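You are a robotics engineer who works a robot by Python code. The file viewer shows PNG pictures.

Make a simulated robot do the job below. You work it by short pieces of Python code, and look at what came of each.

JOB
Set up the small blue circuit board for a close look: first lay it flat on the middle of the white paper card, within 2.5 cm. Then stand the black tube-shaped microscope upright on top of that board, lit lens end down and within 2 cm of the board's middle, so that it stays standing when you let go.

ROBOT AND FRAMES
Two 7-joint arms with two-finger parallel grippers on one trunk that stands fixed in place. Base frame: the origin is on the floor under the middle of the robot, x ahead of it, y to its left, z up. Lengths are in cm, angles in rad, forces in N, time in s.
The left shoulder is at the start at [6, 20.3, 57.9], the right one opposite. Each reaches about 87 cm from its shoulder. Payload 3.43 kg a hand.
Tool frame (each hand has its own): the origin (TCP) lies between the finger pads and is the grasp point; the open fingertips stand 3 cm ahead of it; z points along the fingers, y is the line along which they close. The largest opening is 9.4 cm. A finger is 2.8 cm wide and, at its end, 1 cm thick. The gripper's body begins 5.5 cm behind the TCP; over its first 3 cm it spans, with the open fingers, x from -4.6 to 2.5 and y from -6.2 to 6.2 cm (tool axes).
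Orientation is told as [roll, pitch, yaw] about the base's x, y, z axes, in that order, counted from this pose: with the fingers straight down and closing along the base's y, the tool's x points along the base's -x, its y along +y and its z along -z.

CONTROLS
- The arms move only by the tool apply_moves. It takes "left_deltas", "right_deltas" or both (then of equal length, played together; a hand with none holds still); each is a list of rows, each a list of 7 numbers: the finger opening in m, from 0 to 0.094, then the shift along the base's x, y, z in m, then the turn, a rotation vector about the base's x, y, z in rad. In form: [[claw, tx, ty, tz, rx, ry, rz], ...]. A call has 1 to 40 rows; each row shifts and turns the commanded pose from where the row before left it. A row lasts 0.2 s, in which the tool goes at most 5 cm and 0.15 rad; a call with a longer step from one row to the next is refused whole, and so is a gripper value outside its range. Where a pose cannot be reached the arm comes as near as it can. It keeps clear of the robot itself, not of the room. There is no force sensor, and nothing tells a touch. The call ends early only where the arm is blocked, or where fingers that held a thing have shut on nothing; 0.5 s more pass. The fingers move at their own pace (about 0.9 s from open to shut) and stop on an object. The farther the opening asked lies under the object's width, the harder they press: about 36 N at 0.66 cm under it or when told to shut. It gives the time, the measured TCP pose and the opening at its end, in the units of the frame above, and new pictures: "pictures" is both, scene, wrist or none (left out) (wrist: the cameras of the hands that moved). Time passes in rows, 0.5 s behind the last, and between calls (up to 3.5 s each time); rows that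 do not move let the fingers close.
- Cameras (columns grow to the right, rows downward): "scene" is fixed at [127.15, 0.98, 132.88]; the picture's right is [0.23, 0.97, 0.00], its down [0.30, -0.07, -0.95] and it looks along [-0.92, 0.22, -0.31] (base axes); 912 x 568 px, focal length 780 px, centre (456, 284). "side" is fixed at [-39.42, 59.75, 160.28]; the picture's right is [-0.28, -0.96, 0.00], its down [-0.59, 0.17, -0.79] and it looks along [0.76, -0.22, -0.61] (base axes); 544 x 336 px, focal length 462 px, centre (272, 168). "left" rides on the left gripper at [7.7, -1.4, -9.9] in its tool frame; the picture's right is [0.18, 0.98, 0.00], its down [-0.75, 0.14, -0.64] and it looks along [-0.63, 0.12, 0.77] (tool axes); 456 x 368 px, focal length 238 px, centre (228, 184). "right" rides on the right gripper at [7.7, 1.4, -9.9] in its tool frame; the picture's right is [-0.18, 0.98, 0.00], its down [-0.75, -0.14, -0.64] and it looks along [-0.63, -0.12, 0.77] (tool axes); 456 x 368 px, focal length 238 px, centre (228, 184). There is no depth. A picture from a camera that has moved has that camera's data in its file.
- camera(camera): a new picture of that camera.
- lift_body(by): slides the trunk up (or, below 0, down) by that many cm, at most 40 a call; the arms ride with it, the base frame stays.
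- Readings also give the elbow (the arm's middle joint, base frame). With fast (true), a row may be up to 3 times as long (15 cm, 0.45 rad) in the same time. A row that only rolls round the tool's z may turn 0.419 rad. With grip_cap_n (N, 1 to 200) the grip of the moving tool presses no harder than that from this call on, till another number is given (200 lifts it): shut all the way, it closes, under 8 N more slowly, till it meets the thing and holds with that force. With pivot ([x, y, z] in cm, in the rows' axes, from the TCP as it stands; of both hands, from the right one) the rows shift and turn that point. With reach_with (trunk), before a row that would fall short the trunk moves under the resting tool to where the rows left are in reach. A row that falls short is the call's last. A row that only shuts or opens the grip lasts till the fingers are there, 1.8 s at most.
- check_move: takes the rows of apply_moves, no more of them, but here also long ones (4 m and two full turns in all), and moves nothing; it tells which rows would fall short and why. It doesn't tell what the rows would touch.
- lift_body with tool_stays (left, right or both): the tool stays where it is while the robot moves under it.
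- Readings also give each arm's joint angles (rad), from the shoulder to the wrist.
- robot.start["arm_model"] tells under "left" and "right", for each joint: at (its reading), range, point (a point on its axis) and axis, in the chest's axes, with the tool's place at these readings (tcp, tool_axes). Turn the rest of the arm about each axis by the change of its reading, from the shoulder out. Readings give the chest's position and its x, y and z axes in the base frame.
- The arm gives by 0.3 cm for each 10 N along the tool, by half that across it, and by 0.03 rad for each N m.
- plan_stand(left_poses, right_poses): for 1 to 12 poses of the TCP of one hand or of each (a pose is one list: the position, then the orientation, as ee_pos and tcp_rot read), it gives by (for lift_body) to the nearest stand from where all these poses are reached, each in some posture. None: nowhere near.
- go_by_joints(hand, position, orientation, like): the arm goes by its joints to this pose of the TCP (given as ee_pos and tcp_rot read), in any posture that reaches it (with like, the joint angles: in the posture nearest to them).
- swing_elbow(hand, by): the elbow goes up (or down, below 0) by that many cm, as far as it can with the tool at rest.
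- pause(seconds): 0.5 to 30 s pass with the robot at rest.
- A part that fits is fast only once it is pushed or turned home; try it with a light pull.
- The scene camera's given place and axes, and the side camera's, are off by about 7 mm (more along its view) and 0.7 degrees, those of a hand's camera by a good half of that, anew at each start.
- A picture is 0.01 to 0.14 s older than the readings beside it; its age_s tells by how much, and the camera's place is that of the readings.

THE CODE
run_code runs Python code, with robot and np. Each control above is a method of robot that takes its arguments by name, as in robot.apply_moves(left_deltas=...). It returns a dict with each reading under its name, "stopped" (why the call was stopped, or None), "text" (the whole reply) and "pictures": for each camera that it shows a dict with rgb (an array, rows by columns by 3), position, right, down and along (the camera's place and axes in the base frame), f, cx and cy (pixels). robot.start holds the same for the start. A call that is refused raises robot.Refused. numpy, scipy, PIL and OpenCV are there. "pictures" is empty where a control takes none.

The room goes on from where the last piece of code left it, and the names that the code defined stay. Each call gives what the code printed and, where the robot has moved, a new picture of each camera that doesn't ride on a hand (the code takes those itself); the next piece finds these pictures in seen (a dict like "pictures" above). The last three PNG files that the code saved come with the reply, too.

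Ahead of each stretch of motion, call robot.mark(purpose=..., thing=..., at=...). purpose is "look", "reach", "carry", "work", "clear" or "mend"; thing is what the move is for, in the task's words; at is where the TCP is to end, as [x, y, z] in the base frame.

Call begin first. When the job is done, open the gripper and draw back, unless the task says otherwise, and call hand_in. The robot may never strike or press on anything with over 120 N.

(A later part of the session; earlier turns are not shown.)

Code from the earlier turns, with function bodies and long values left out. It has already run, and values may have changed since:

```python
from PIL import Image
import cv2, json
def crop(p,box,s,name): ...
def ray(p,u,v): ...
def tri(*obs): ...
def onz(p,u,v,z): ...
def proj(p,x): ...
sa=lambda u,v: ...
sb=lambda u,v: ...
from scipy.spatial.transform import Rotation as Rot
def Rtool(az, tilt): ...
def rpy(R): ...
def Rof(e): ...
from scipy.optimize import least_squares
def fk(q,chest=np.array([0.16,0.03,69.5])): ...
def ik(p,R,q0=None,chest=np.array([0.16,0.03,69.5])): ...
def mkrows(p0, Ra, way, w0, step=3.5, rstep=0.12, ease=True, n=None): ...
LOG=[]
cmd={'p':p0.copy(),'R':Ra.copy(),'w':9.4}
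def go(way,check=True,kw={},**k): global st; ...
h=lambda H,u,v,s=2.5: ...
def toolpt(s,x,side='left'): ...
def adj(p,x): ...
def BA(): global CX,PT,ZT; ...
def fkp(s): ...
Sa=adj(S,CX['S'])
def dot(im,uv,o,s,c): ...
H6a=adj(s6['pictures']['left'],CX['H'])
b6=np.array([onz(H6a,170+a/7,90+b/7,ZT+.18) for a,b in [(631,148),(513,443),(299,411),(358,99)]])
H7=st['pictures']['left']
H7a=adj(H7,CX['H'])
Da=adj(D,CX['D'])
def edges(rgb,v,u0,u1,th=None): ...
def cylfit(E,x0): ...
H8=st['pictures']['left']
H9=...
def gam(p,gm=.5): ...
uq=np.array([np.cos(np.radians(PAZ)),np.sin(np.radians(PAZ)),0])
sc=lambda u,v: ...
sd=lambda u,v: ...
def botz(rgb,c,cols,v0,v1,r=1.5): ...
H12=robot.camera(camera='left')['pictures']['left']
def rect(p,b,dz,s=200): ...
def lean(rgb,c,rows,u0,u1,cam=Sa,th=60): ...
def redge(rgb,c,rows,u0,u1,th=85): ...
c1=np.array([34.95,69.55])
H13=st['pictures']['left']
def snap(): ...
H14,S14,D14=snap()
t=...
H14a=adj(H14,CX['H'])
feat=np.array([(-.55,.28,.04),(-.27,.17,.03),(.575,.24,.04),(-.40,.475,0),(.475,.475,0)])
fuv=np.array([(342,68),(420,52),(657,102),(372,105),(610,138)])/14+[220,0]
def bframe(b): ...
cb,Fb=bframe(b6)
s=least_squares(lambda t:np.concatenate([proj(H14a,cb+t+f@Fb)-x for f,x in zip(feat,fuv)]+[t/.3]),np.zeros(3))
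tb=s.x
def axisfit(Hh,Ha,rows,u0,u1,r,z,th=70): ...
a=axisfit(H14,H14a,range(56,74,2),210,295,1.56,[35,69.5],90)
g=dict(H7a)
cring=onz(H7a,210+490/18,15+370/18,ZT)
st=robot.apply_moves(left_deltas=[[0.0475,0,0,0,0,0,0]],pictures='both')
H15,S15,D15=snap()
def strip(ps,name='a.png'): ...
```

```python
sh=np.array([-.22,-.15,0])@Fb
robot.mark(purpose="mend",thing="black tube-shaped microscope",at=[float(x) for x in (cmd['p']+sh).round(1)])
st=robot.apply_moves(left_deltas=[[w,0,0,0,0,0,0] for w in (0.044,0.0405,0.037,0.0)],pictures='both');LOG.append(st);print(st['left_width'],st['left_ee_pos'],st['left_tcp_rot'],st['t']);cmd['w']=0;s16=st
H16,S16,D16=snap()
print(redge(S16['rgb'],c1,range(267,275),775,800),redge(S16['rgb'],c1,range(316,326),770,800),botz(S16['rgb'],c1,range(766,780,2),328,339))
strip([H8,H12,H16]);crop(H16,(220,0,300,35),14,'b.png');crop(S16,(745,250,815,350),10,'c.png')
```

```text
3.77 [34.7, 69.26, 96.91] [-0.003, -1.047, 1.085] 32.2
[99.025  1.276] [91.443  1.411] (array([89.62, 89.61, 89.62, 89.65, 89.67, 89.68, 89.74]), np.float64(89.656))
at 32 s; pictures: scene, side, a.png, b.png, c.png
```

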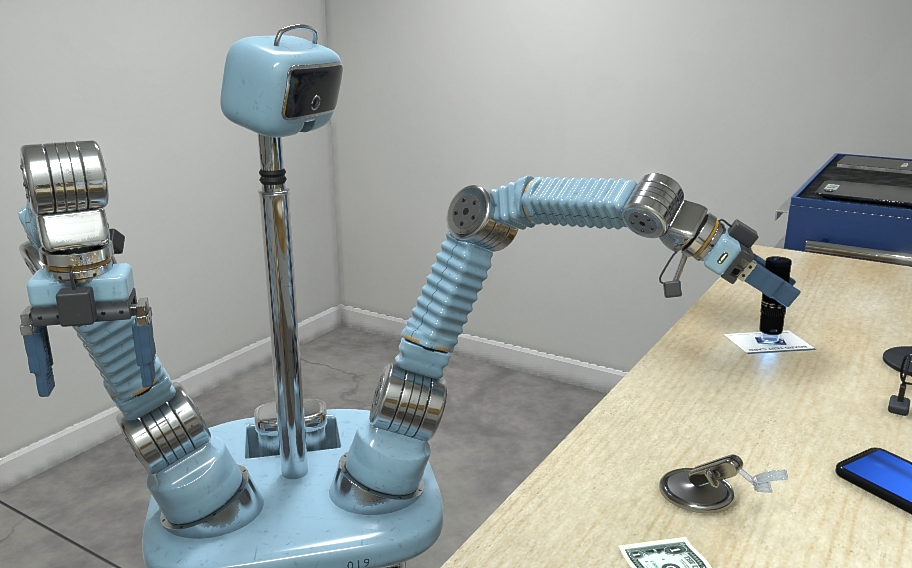

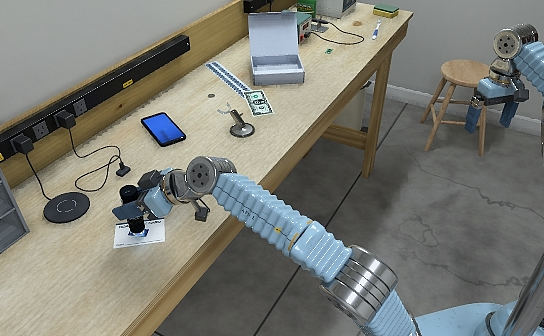

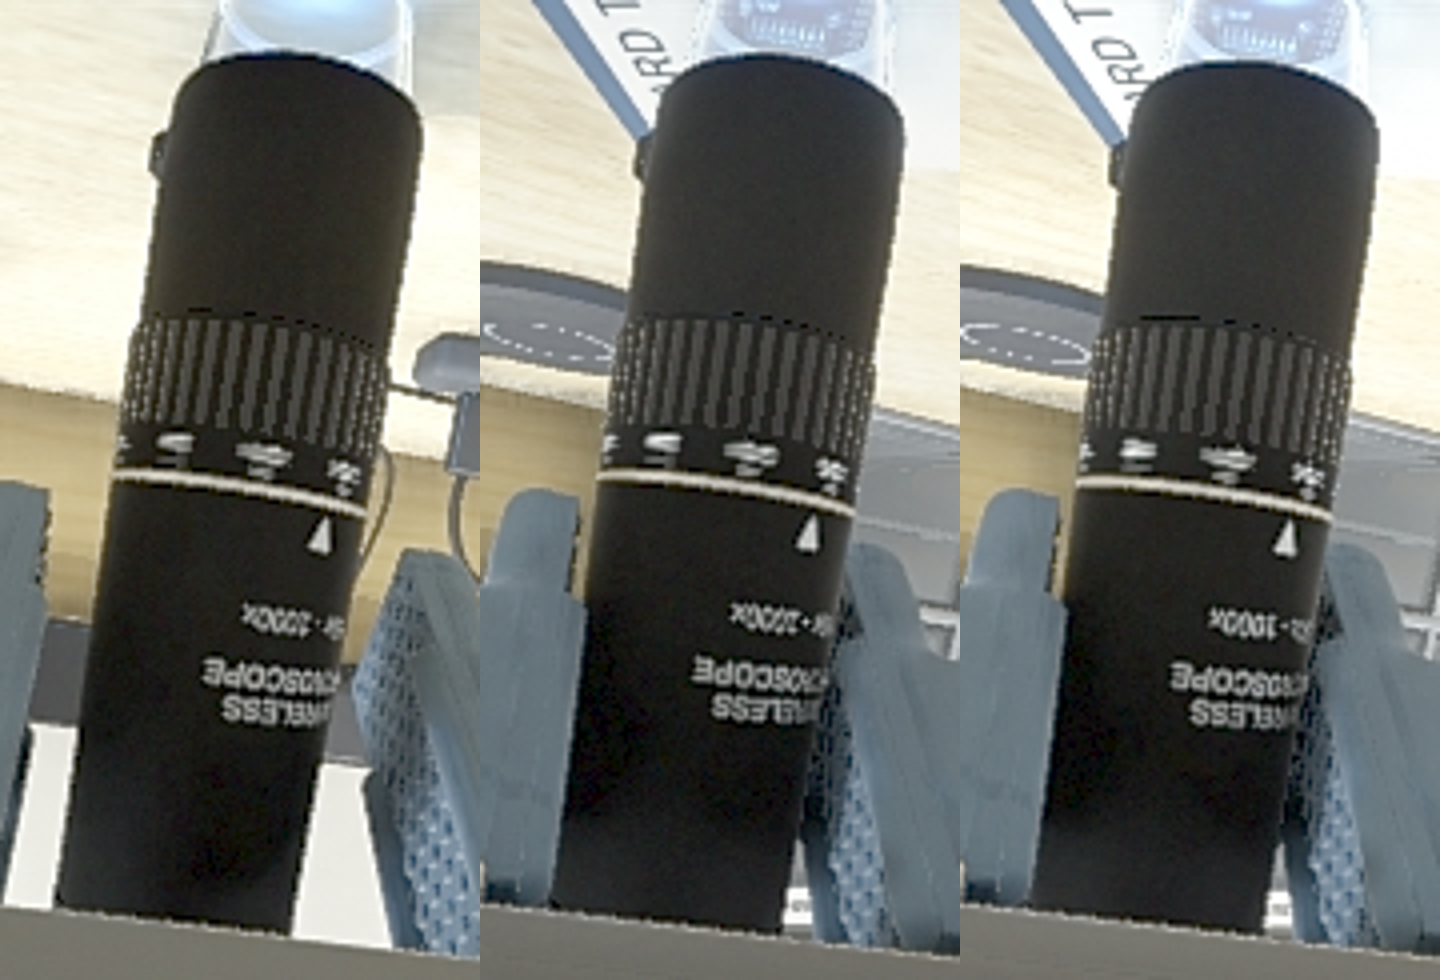

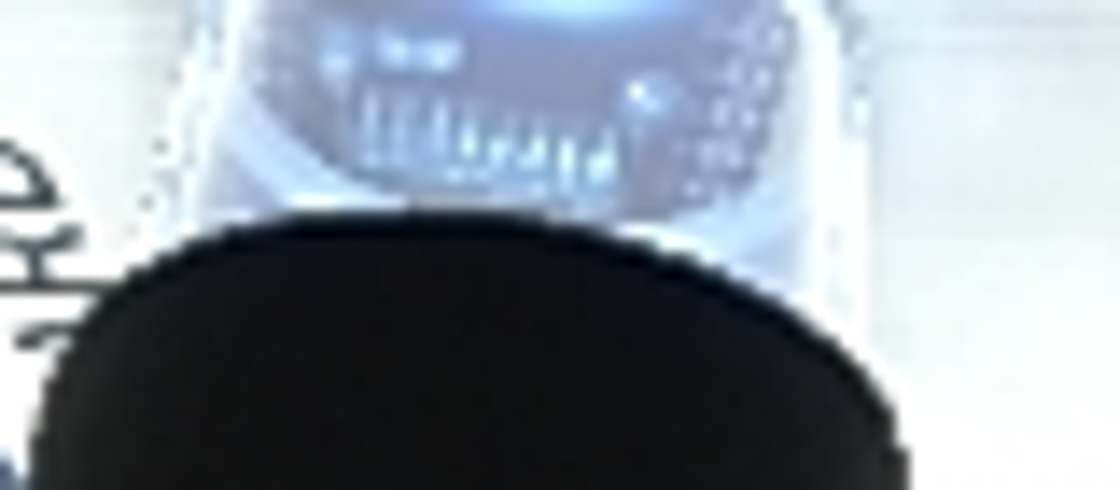

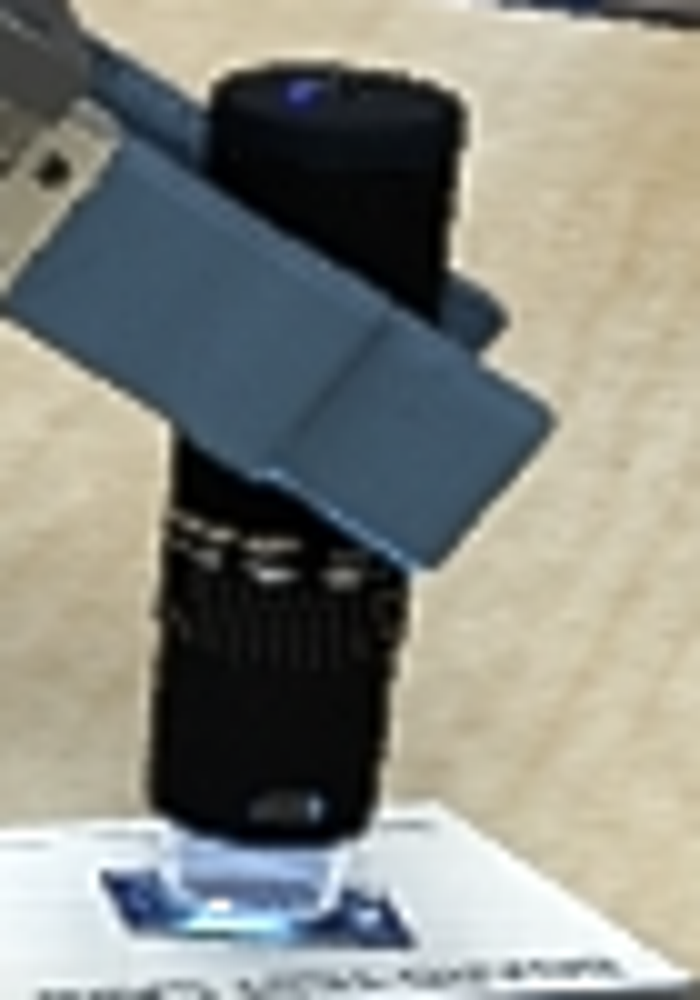

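```python
def lat(Hh,azd,c):
    Ha=adj(Hh,CX['H']);e=np.array([np.cos(np.radians(azd)),np.sin(np.radians(azd))]);n=np.array([-e[1],e[0]]);out=[]
    # centre line between the two silhouettes, low part and high part (right edge only high up)
    res=[]
    for rows,side,u0,u1 in ((range(40,76,2),1,250,298),(range(218,229),1,235,262),(range(54,64),0,205,240),(range(126,144),0,206,230)):
        o_=[]
        for v in rows:
            g=np.asarray(Hh['rgb'],float)[v,u0:u1].mean(1);th=55
            if side:
                j=np.where(g>th)[0]
                if not len(j): continue
                b=j[0]-1;uu=u0+b+.5+(th-g[b])/(g[b+1]-g[b])
            else:
                j=np.where(g>th)[0]
                if not len(j) or j[-1]==len(g)-1: continue
                a=j[-1]+1;uu=u0+a+.5-(th-g[a])/(g[a-1]-g[a])
            o,d=ray(Ha,uu,v+.5);t=((c-o[:2])@d[:2])/(d[:2]@d[:2]);X=o+t*d;o_.append((X[2],np.linalg.norm(X[:2]-c)*np.sign((X[:2]-c)@n)))
        res.append(np.mean(o_,0).round(3) if o_ else None)
    return res,np.degrees((res[1][1]-res[0][1])/(res[1][0]-res[0][0])).round(2) if res[1] is not None else None
print(lat(H8,45,np.array([53.66,57.78])));print(lat(H9,45,np.array([53.6,57.8])));print(lat(H12,62,c1));print(lat(H16,62,c1))
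def boardfit(Hh,fuv):
    Ha=adj(Hh,CX['H']);fuv=np.array(fuv)/14+[220,0]
    s=least_squares(lambda t:np.concatenate([proj(Ha,cb+t+f@Fb)-x for f,x in zip(feat,fuv)]+[t/.3]),np.zeros(3));tb=s.x
    g=dict(Ha);g['rgb']=np.clip((np.asarray(Hh['rgb'],float)-140)*2.2,0,255)
    a=axisfit(Hh,Ha,range(54,66,2),210,295,1.56,[35,69.5],90);print('tb',tb.round(2),'axis at z~91 in board frame',(Fb[:2,:2]@(a-(cb+tb)[:2])).round(2))
    Image.fromarray(rect(g,b6+tb,.14)).save('b.png')
boardfit(H16,[(338,58),(418,48),(645,92),(368,92),(608,128)])
```

```text
([array([90.429,  1.521]), array([98.891,  1.638]), array([90.944, -1.549]), array([94.289, -1.627])], np.float64(0.79))
([array([90.429,  1.527]), array([98.801,  1.745]), array([90.942, -1.507]), array([94.61 , -1.555])], np.float64(1.49))
([array([90.754,  1.568]), array([99.344,  1.827]), array([91.274, -1.527]), array([94.989, -1.601])], np.float64(1.73))
([array([90.624,  1.474]), array([99.215,  1.808]), array([91.157, -1.614]), array([94.817, -1.652])], np.float64(2.23))
tb [0.19 0.01 0.09] axis at z~91 in board frame [ 0.21 -0.17]
at 32 s; pictures: b.png
```

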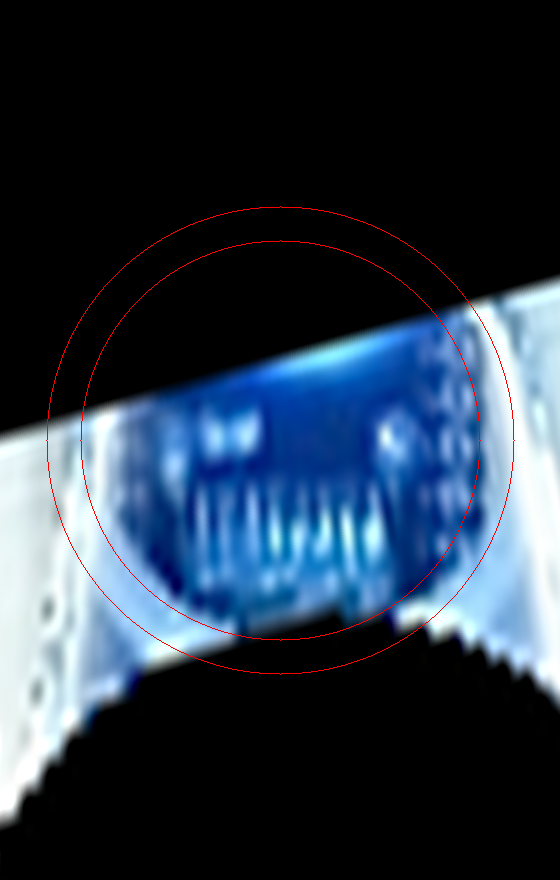

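```python
pz=cmd['p'].copy();Rz=cmd['R'].copy()
sh=np.array([-.21,-.15,0])@Fb
dR=Rot.from_rotvec(uq*np.radians(.9)).as_matrix();ringv=np.array([0,0,-8.6])
pn=pz+sh+ringv-dR@ringv;Rn=dR@Rz
go([(pz+[0,0,.3],Rz,0),(pn+[0,0,.3],Rn,0)],n=5,step=.2);s17=st
H17,S17,D17=snap()
c2=c1+sh[:2]
print(redge(S17['rgb'],c2,range(266,274),775,800),redge(S17['rgb'],c2,range(315,325),770,800),botz(S17['rgb'],c2,range(766,780,2),327,339))
print(lat(H17,62,c2))
strip([H16,H17]);crop(H17,(220,0,300,35),14,'b.png');crop(S17,(745,250,815,350),10,'c.png')
```

```text
t: 33.4
left_ee_pos: [34.88, 68.83, 97.43]
left_tcp_rot: [0.034, -1.048, 1.054]
left_width: 3.77
left_joint angles: [-0.148, -0.225, -0.632, 1.442, -1.072, 0.812, 0.716]
left_elbow: [1.7, 34.54, 100.54]
right_ee_pos: [42.57, -20.18, 97.27]
right_tcp_rot: [-0.002, 0.001, 0.001]
right_width: 9.42
right_joint angles: [-0.34, 0.209, 0.119, 1.066, -0.372, 2.0, 0.325]
right_elbow: [15.81, -27.87, 101.41]
left joints allow a turn about the tool's z of: [3.84, -2.269]
trunk travel left (down, up): [-24.9, 0.1]
chest position: [-0.0, -0.0, 69.3]
chest axes: [[1.0, 0.0, -0.0015], [0.0, 1.0, -0.0009], [0.0015, 0.0009, 1.0]]
stopped None cmd [35.03 68.79 97.27] [ 0.031 -1.047  1.055] rows 5 log 16 ['scene', 'left']
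[99.243  1.354] [91.676  1.445] (array([89.88, 89.88, 89.87, 89.91, 89.92, 89.91, 90.03]), np.float64(89.915))
([array([90.95 ,  1.466]), array([99.498,  1.635]), array([91.412, -1.604]), array([95.044, -1.715])], np.float64(1.13))
at 33 s; pictures: scene, side, a.png, b.png, c.png
```

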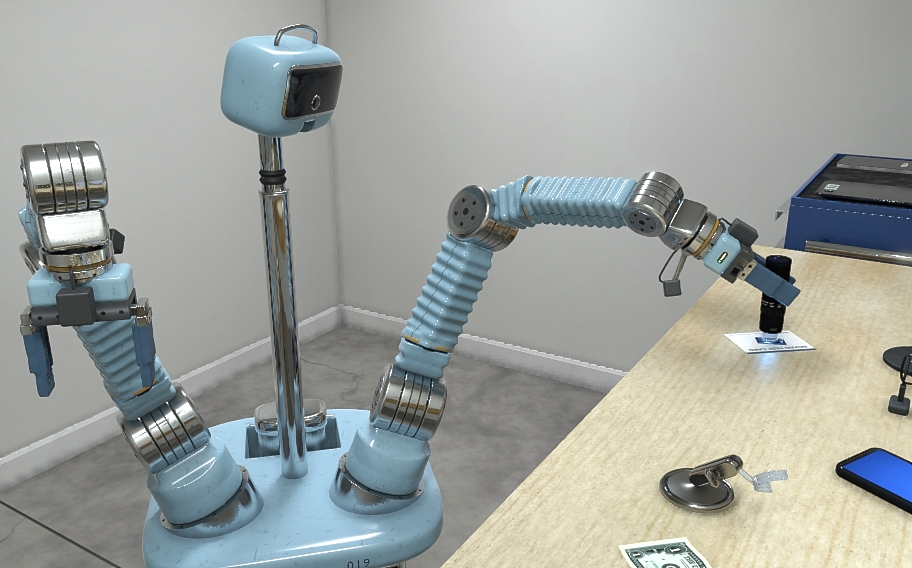

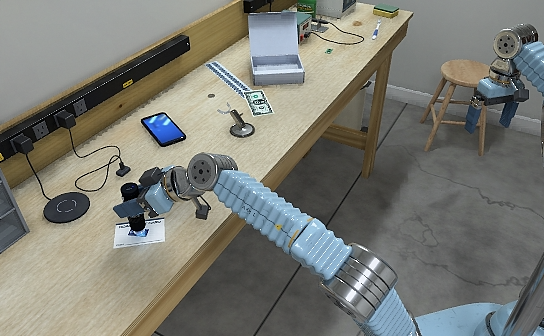

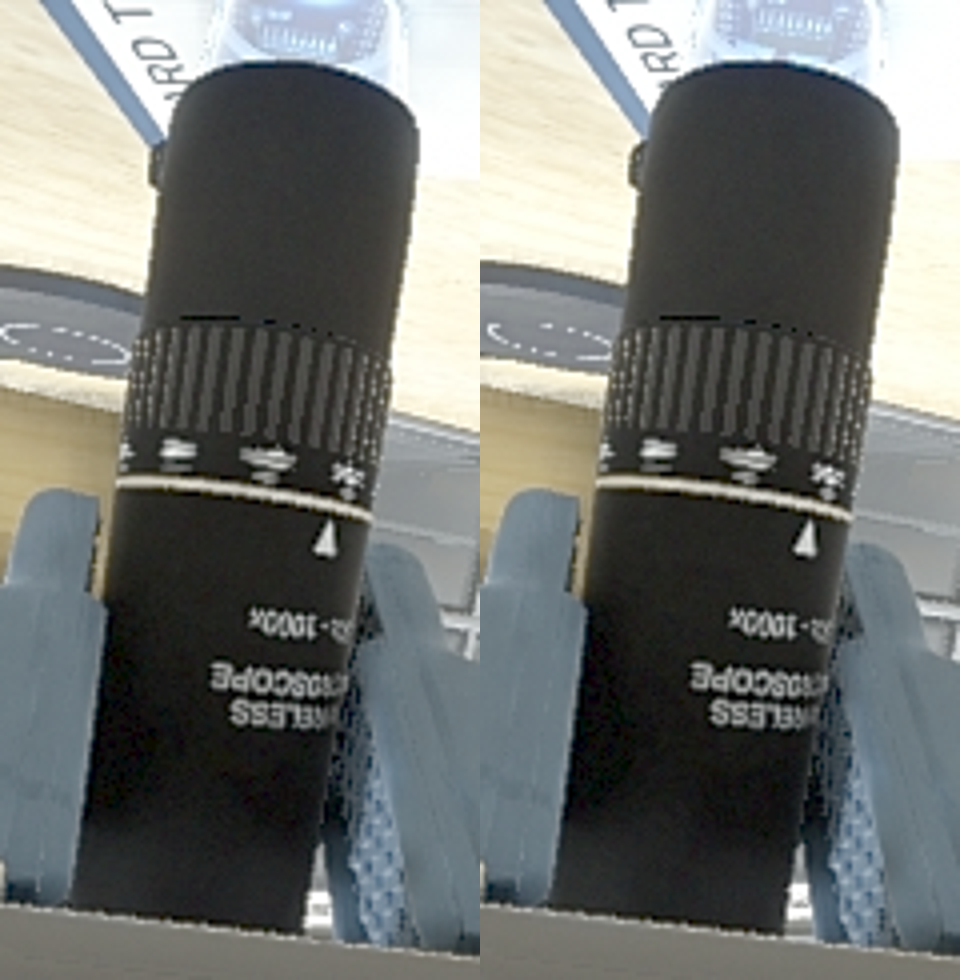

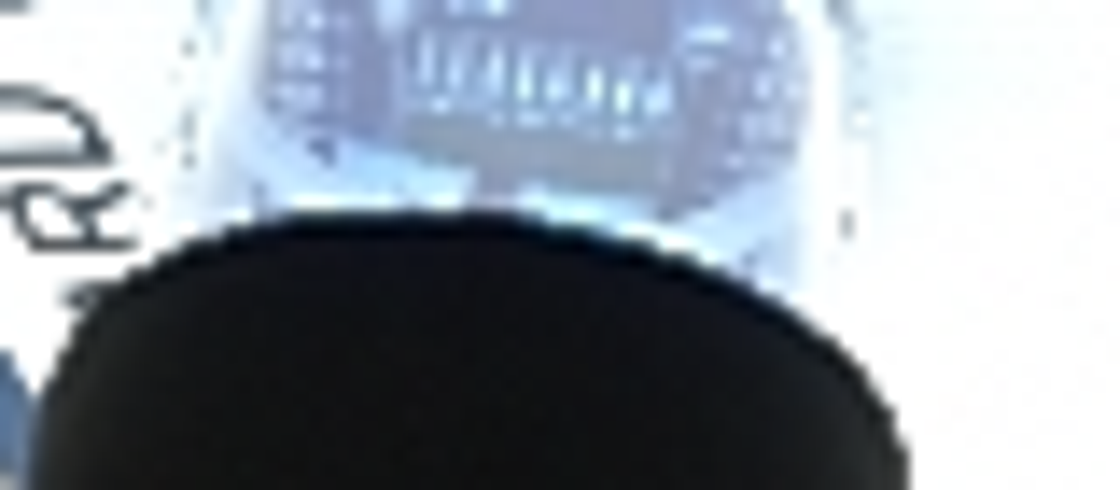

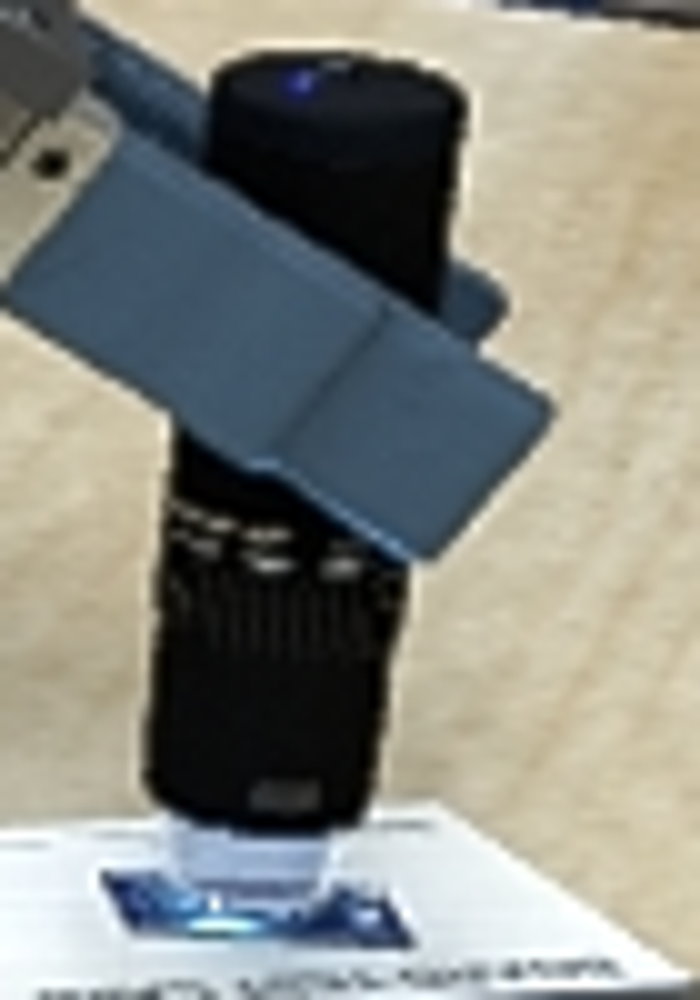

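```python
go([(pn+np.array([-.02,0,0])@Fb+[0,0,-0.02],Rn,0)],n=3);s18=st
H18,S18,D18=snap()
print(redge(S18['rgb'],c2,range(267,275),775,800),redge(S18['rgb'],c2,range(316,326),770,800),botz(S18['rgb'],c2,range(766,780,2),327,339))
print(lat(H18,62,c2))
strip([H16,H18]);crop(H18,(220,0,300,35),14,'b.png');crop(S18,(745,250,815,350),10,'c.png')
```

```text
t: 34.3
left_ee_pos: [35.08, 68.98, 96.98]
left_tcp_rot: [0.034, -1.047, 1.056]
left_width: 3.77
left_joint angles: [-0.145, -0.225, -0.634, 1.45, -1.075, 0.805, 0.724]
left_elbow: [1.7, 34.54, 100.54]
right_ee_pos: [42.55, -20.2, 97.28]
right_tcp_rot: [-0.001, 0.001, 0.001]
right_width: 9.42
right_joint angles: [-0.34, 0.209, 0.119, 1.066, -0.372, 2.0, 0.325]
right_elbow: [15.81, -27.87, 101.41]
left joints allow a turn about the tool's z of: [3.84, -2.269]
trunk travel left (down, up): [-24.9, 0.1]
chest position: [-0.02, -0.01, 69.31]
chest axes: [[1.0, 0.0, -0.0014], [0.0, 1.0, -0.0007], [0.0014, 0.0007, 1.0]]
stopped None cmd [35.05 68.78 96.95] [ 0.031 -1.047  1.055] rows 3 log 17 ['scene', 'left']
[99.093  1.34 ] [91.518  1.425] (array([89.57, 89.55, 89.56, 89.58, 89.61, 89.6 , 89.71]), np.float64(89.598))
([array([90.706,  1.535]), array([99.229,  1.704]), array([91.166, -1.545]), array([94.768, -1.653])], np.float64(1.14))
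at 34 s; pictures: scene, side, a.png, b.png, c.png
```

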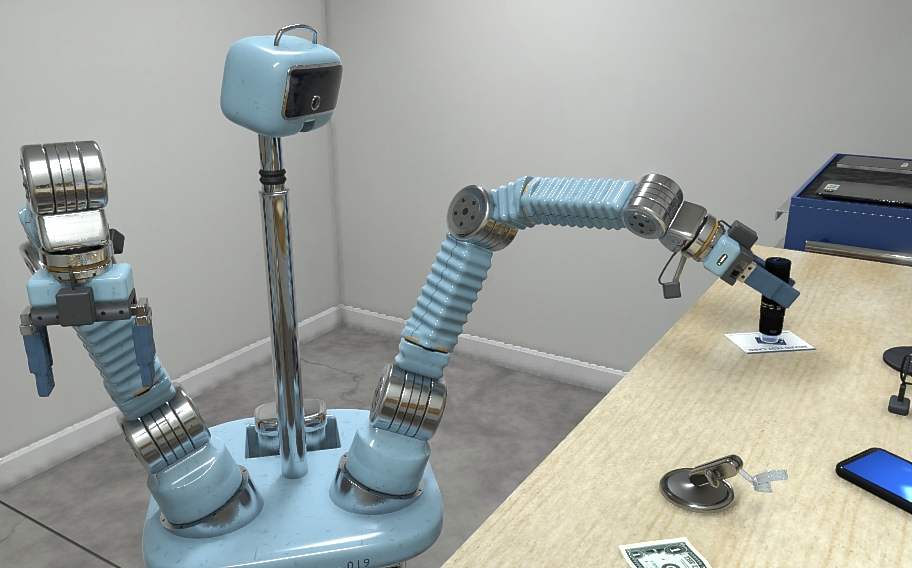

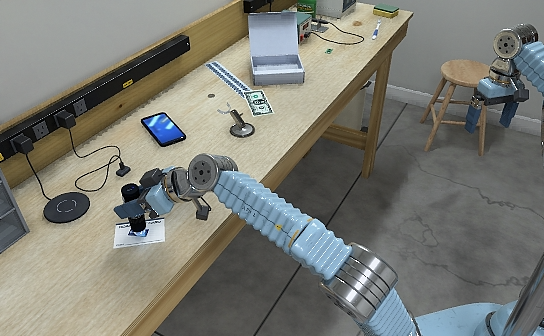

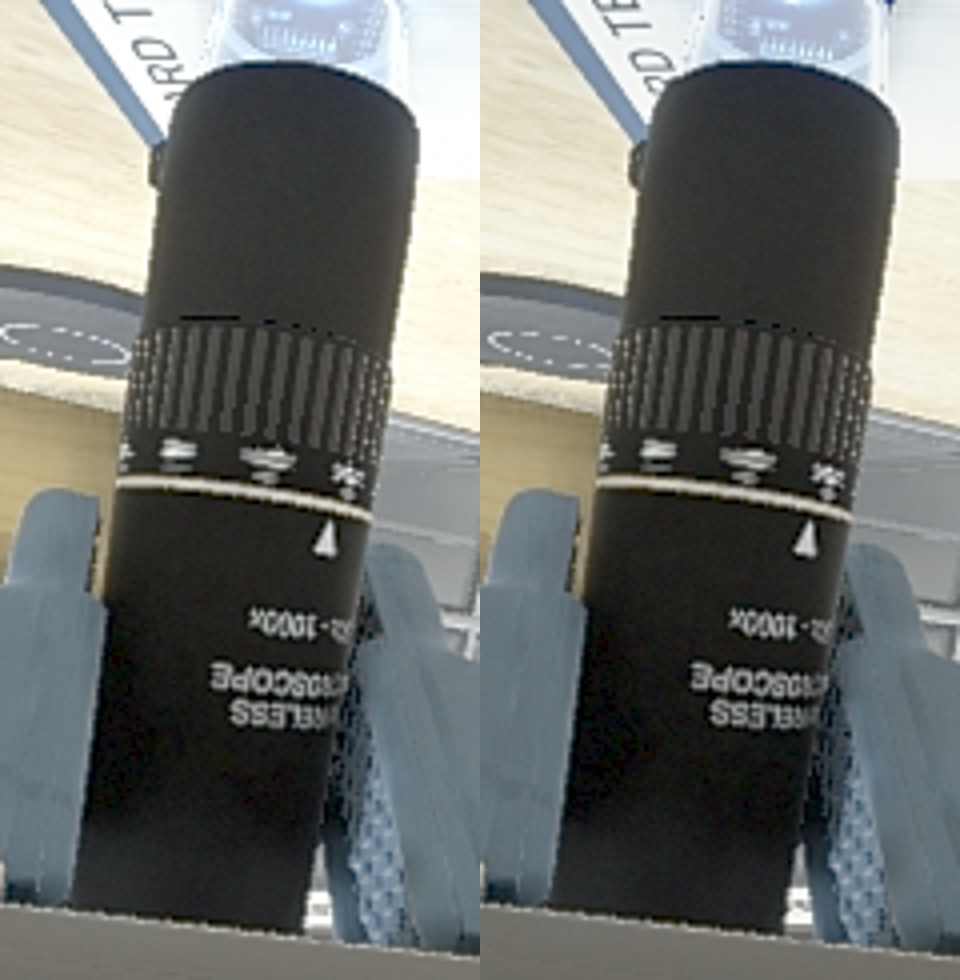

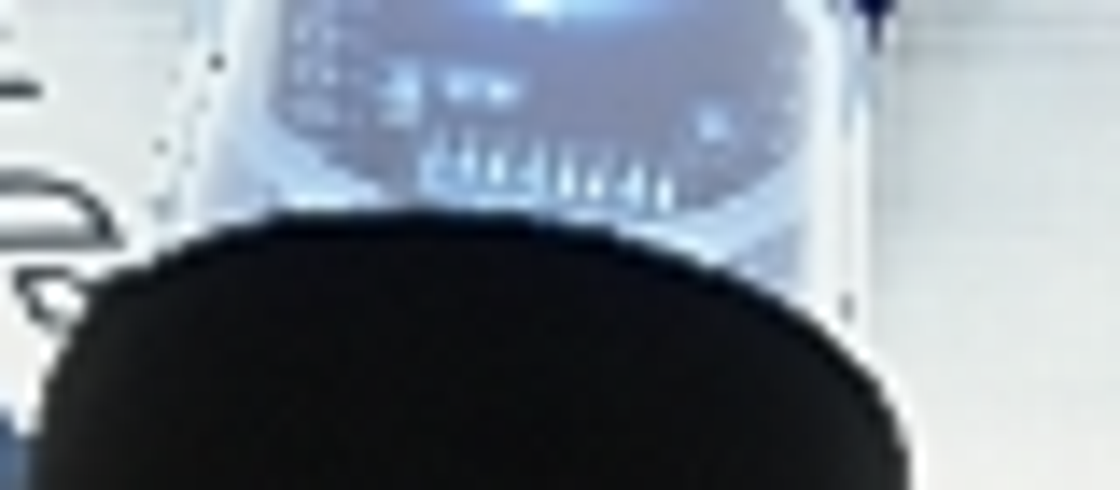

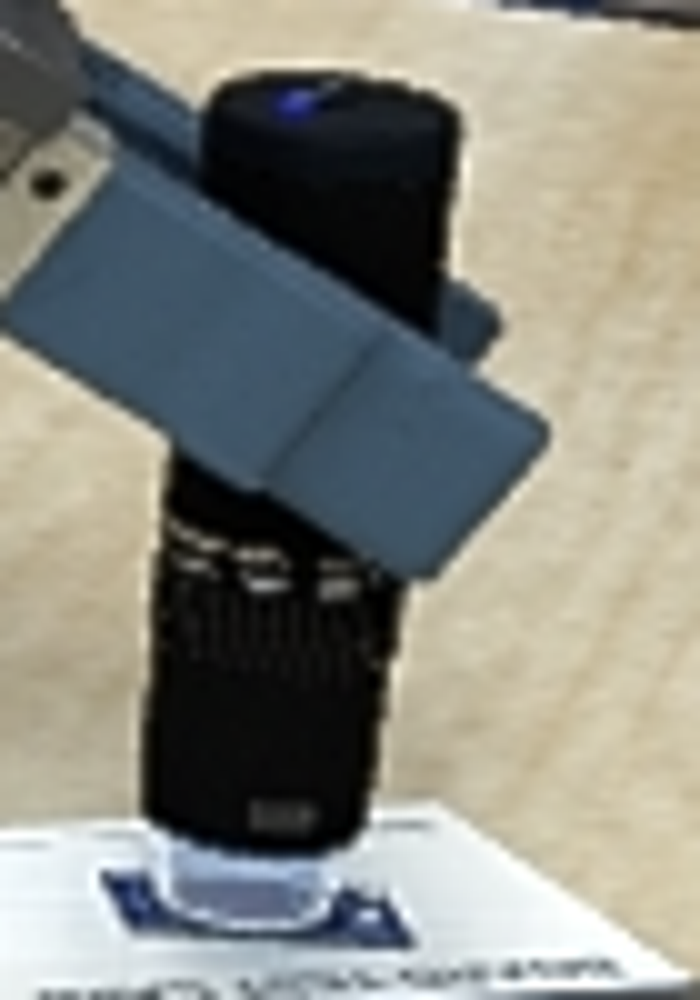

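```python
endp=cmd['p']-13*uq+[0,0,5]
robot.mark(purpose="clear",thing="black tube-shaped microscope",at=[float(x) for x in endp.round(1)])
st=robot.apply_moves(left_deltas=[[w,0,0,0,0,0,0] for w in (0.0345,0.038,0.0415)],pictures='both');LOG.append(st);print(st['left_width'],st['left_ee_pos'],st['left_tcp_rot'],st['t']);cmd['w']=4.15
H19,S19,D19=snap()
print(redge(S19['rgb'],c2,range(267,275),775,800),redge(S19['rgb'],c2,range(316,326),770,800),botz(S19['rgb'],c2,range(766,780,2),327,339))
print(lat(H19,62,c2))
strip([H18,H19]);crop(H19,(220,0,300,35),14,'b.png');crop(S19,(745,250,815,350),10,'c.png')
```

```text
4.1 [35.1, 68.92, 96.84] [0.038, -1.043, 1.051] 35.4
[99.096  1.361] [91.519  1.434] (array([89.57, 89.55, 89.56, 89.58, 89.6 , 89.6 , 89.71]), np.float64(89.595))
([array([90.505,  1.519]), array([99.09 ,  1.656]), array([90.955, -1.584]), array([94.665, -1.711])], np.float64(0.91))
at 35 s; pictures: scene, side, a.png, b.png, c.png
```

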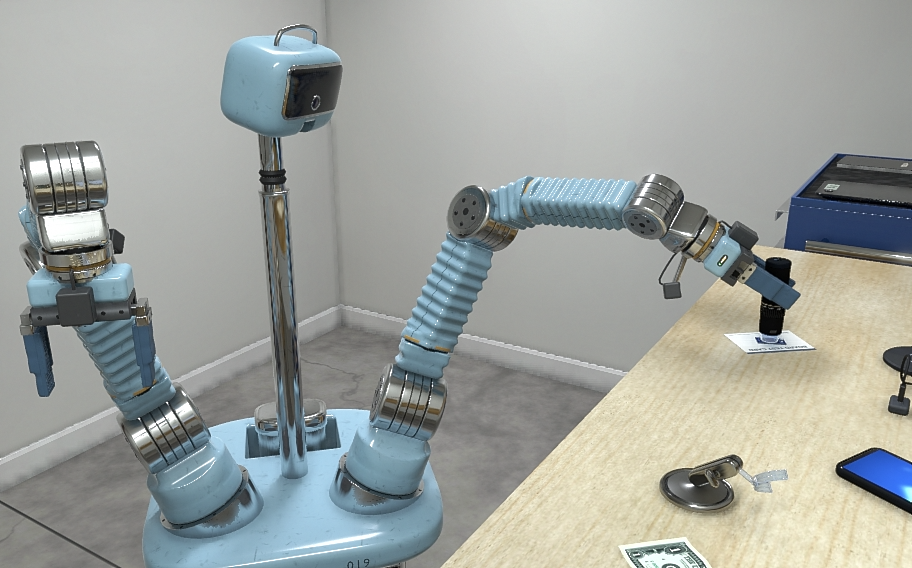

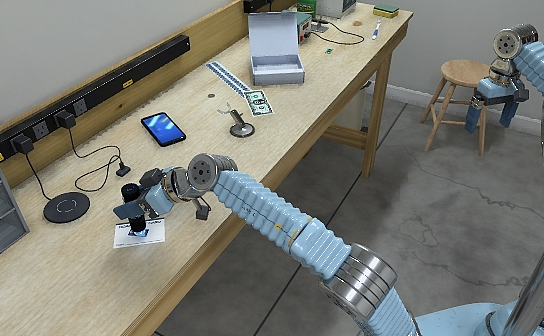

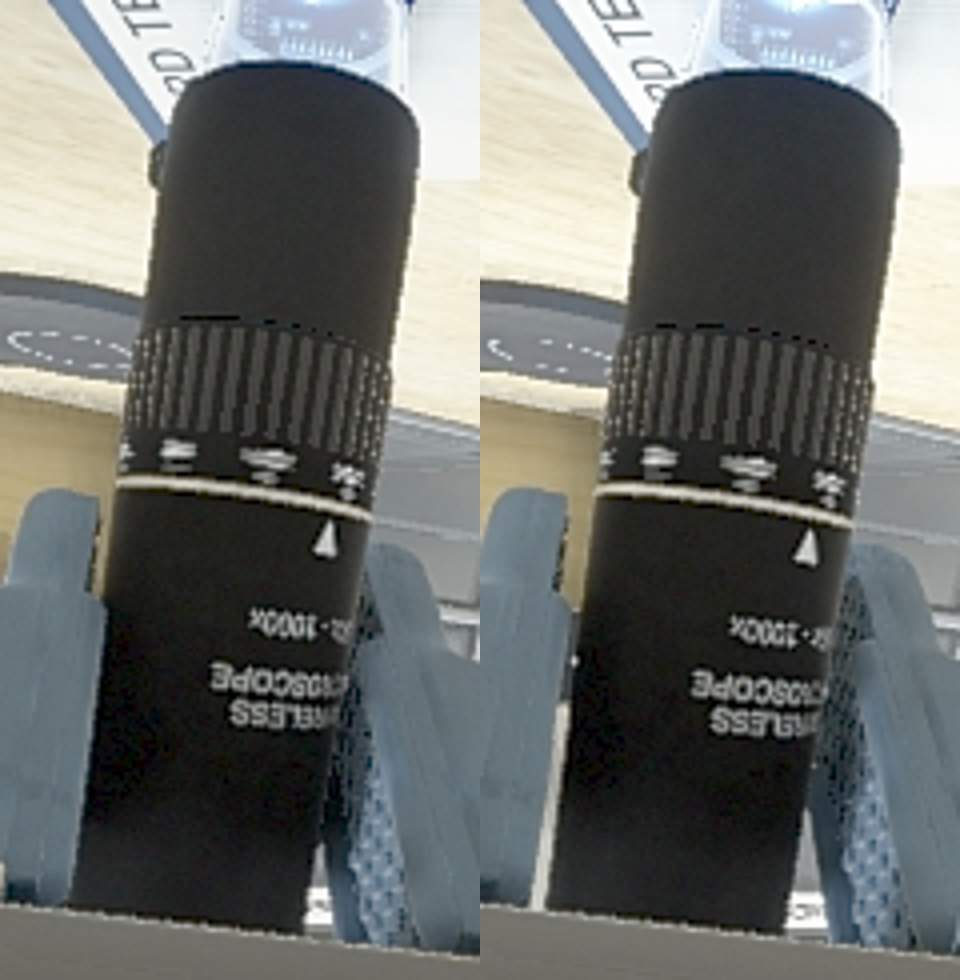

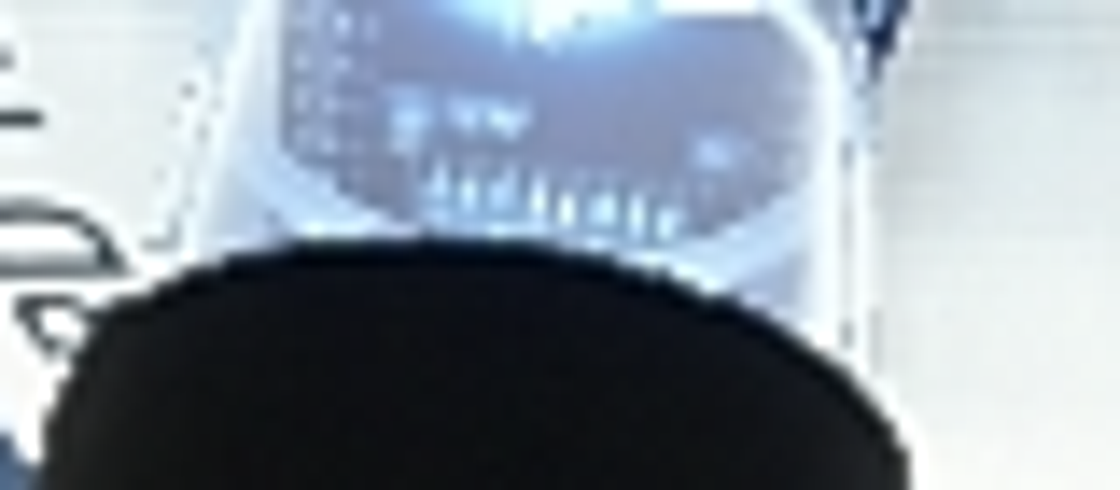

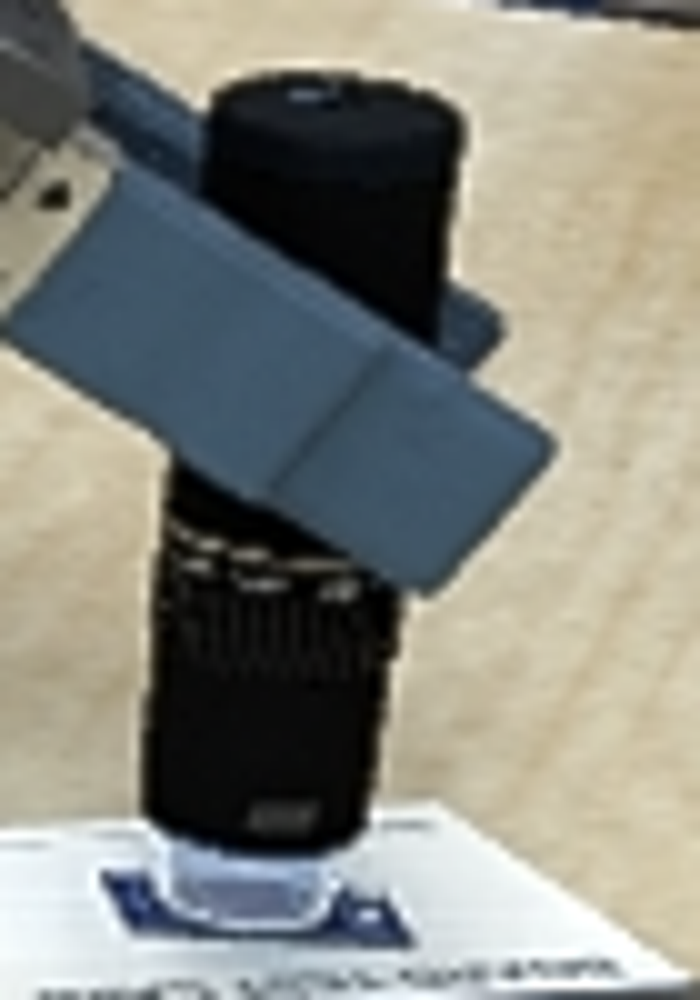

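```python
p=cmd['p'].copy();dv=(endp-p)
fr=np.array([0,0.02,0.06,0.11,0.16,0.2,0.2,0.15,0.1]);ws=[5.5,6.8,8,9,9.4,9.4,9.4,9.4,9.4]
rows=[[w/100]+[float(x) for x in dv*f/100]+[0,0,0] for w,f in zip(ws,fr)]
c=robot.check_move(left_deltas=rows)['text'];print(c)
if 'every row is in reach' in c:
    st=robot.apply_moves(left_deltas=rows,pictures='both');LOG.append(st);print(st['text'],st['stopped']);cmd.update(p=endp,w=9.4)
    H20,S20,D20=snap()
    print(redge(S20['rgb'],c2,range(267,275),775,800),redge(S20['rgb'],c2,range(316,326),770,800))
    crop(H20,(0,0,456,368),2.5,'a.png');crop(S20,(715,245,825,360),8,'b.png');crop(D20,(100,175,180,255),11,'c.png')
```

```text
every row is in reach
t: 37.8
left_ee_pos: [28.64, 57.47, 102.25]
left_tcp_rot: [0.029, -1.048, 1.058]
left_width: 9.43
left_joint angles: [-0.089, -0.494, -0.185, 1.646, -1.237, 1.187, 0.843]
left_elbow: [-7.14, 33.19, 98.54]
right_ee_pos: [42.57, -20.22, 97.25]
right_tcp_rot: [-0.001, 0.001, 0.001]
right_width: 9.42
right_joint angles: [-0.342, 0.213, 0.119, 1.061, -0.374, 2.004, 0.325]
right_elbow: [15.96, -27.33, 101.54]
left joints allow a turn about the tool's z of: [3.84, -2.269]
trunk travel left (down, up): [-24.9, 0.1]
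chest position: [-0.03, -0.03, 69.27]
chest axes: [[1.0, 0.0, -0.0011], [0.0, 1.0, -0.0005], [0.0011, 0.0005, 1.0]] None
[99.096  1.362] [91.519  1.431]
at 38 s; pictures: scene, side, a.png, b.png, c.png
```

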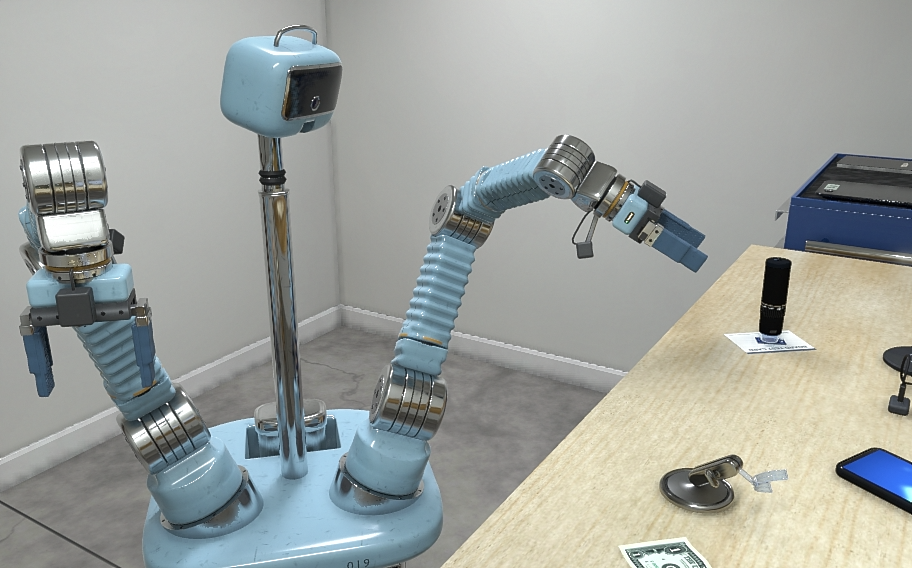

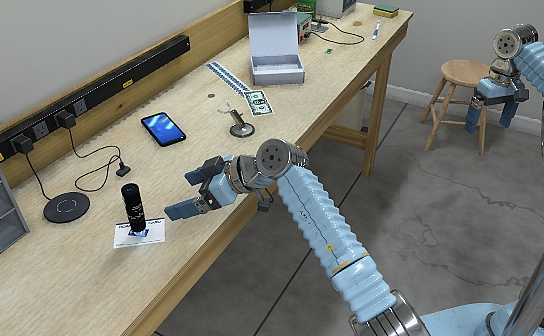

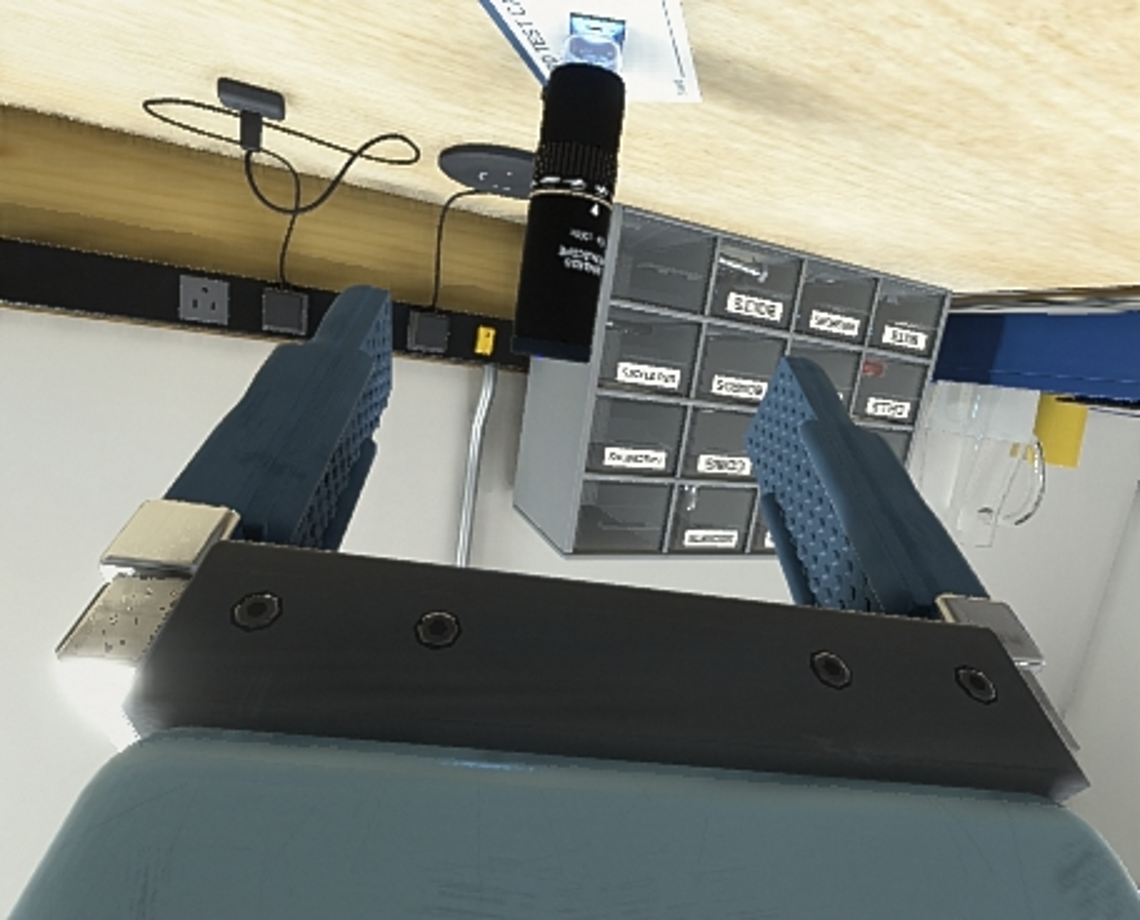

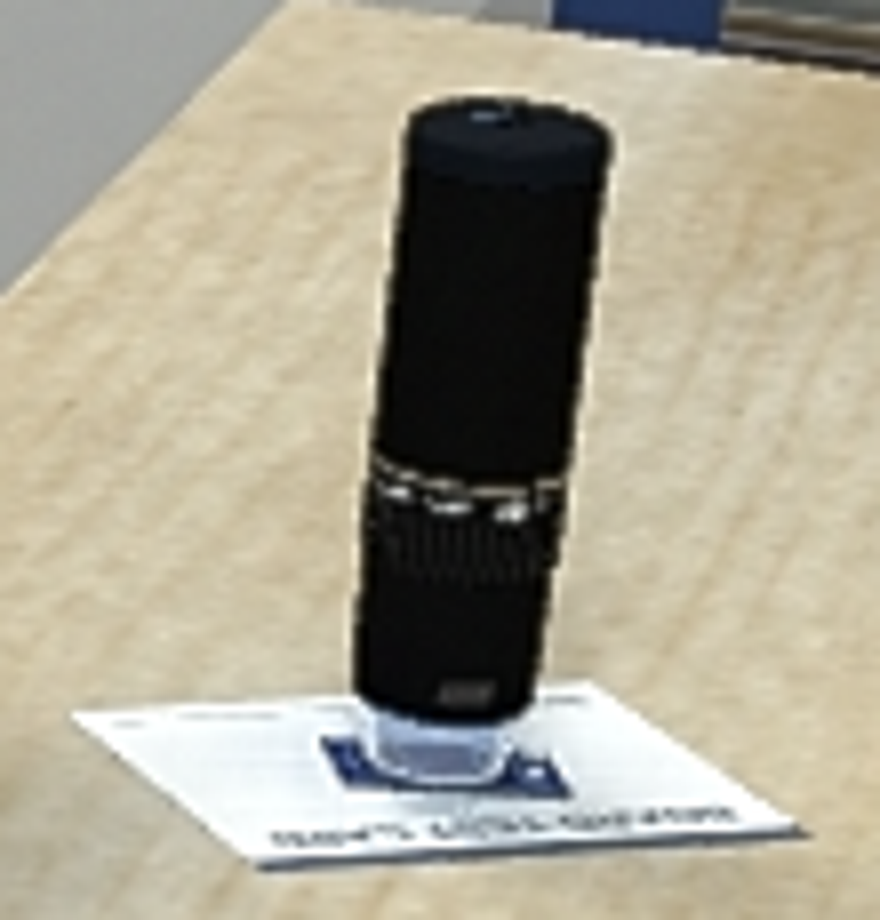

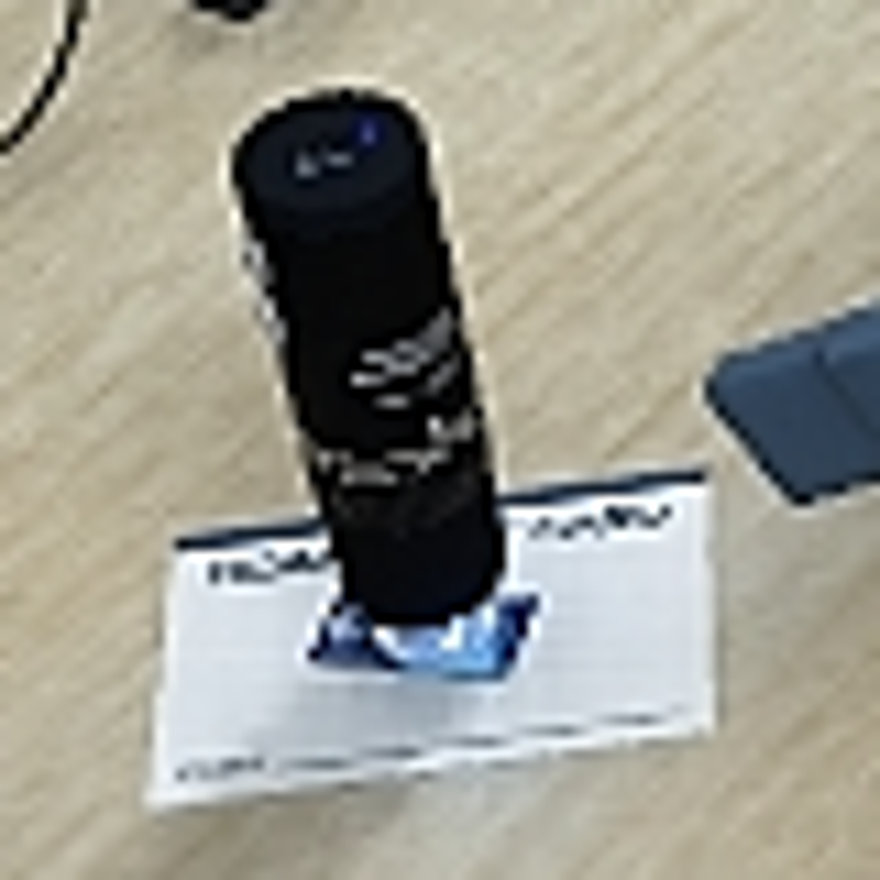

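```python
robot.pause(seconds=3)
H21,S21,D21=snap()
print(redge(S21['rgb'],c2,range(267,275),775,800),redge(S21['rgb'],c2,range(316,326),770,800))
f=lambda p:np.asarray(p['rgb'],np.float32).mean(2)[60:140,200:250]
print('shift in hand picture px',cv2.phaseCorrelate(f(H20),f(H21)))
sc=lambda u,v:(Sa,715+u/8,245+v/8); sd=lambda u,v:(Da,100+u/11,175+v/11)
card=np.array([tri(sc(*a),sd(*b))[0] for a,b in [((70,712),(717,733)),((588,680),(143,808)),((812,834),(175,537)),((256,869),(706,470))]]).mean(0)
brd=np.array([tri(sc(*a),sd(*b))[0] for a,b in [((318,736),(507,683)),((573,799),(335,587))]]).mean(0)
top=tri(sc(508,128),sd(328,152))[0];ring=onz(*sc(438,765),ZT+.33)
print(card,brd,top,ring,np.linalg.norm((card-brd)[:2]),np.linalg.norm((ring-brd)[:2]),np.degrees(np.arctan2(np.linalg.norm((top-ring)[:2]),top[2]-ring[2])))
```

```text
[99.096  1.362] [91.519  1.431]
shift in hand picture px ((-0.1131400588375655, 0.5380418237069193), 0.9526689901351929)
[34.97   69.2975 88.03  ] [34.95  69.61  88.085] [ 34.97  69.03 100.4 ] [35.28475512 69.19493679 88.28994566] 0.31313934597875087 0.5332339607887159 1.680778591163332
at 41 s; pictures: scene, side
```

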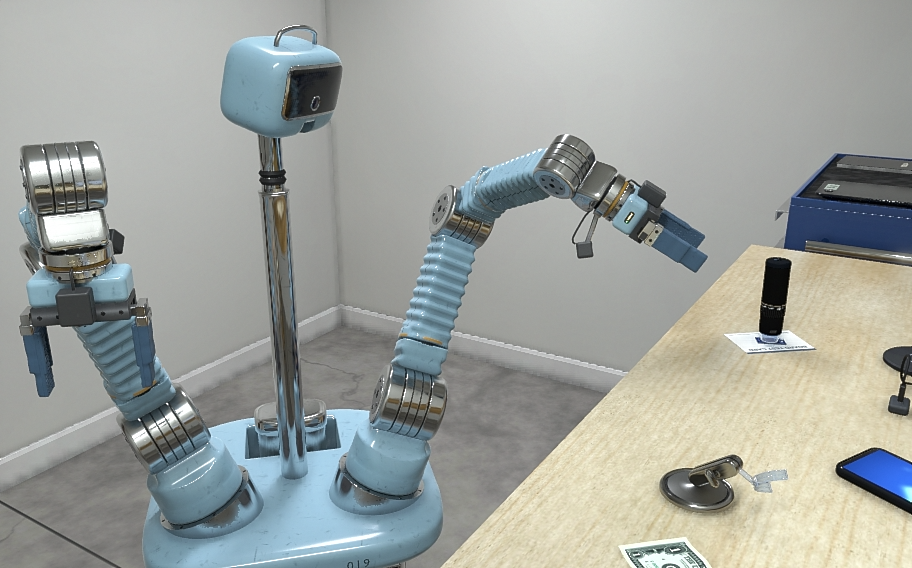

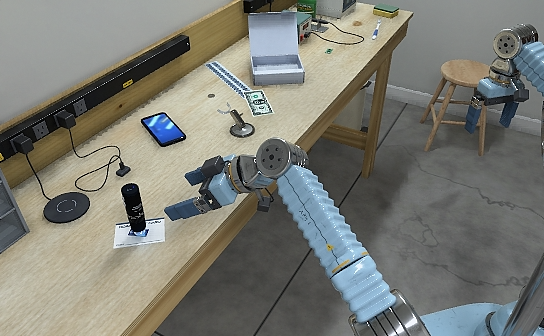

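Request:
hand_in()

```text
Handed in.
```

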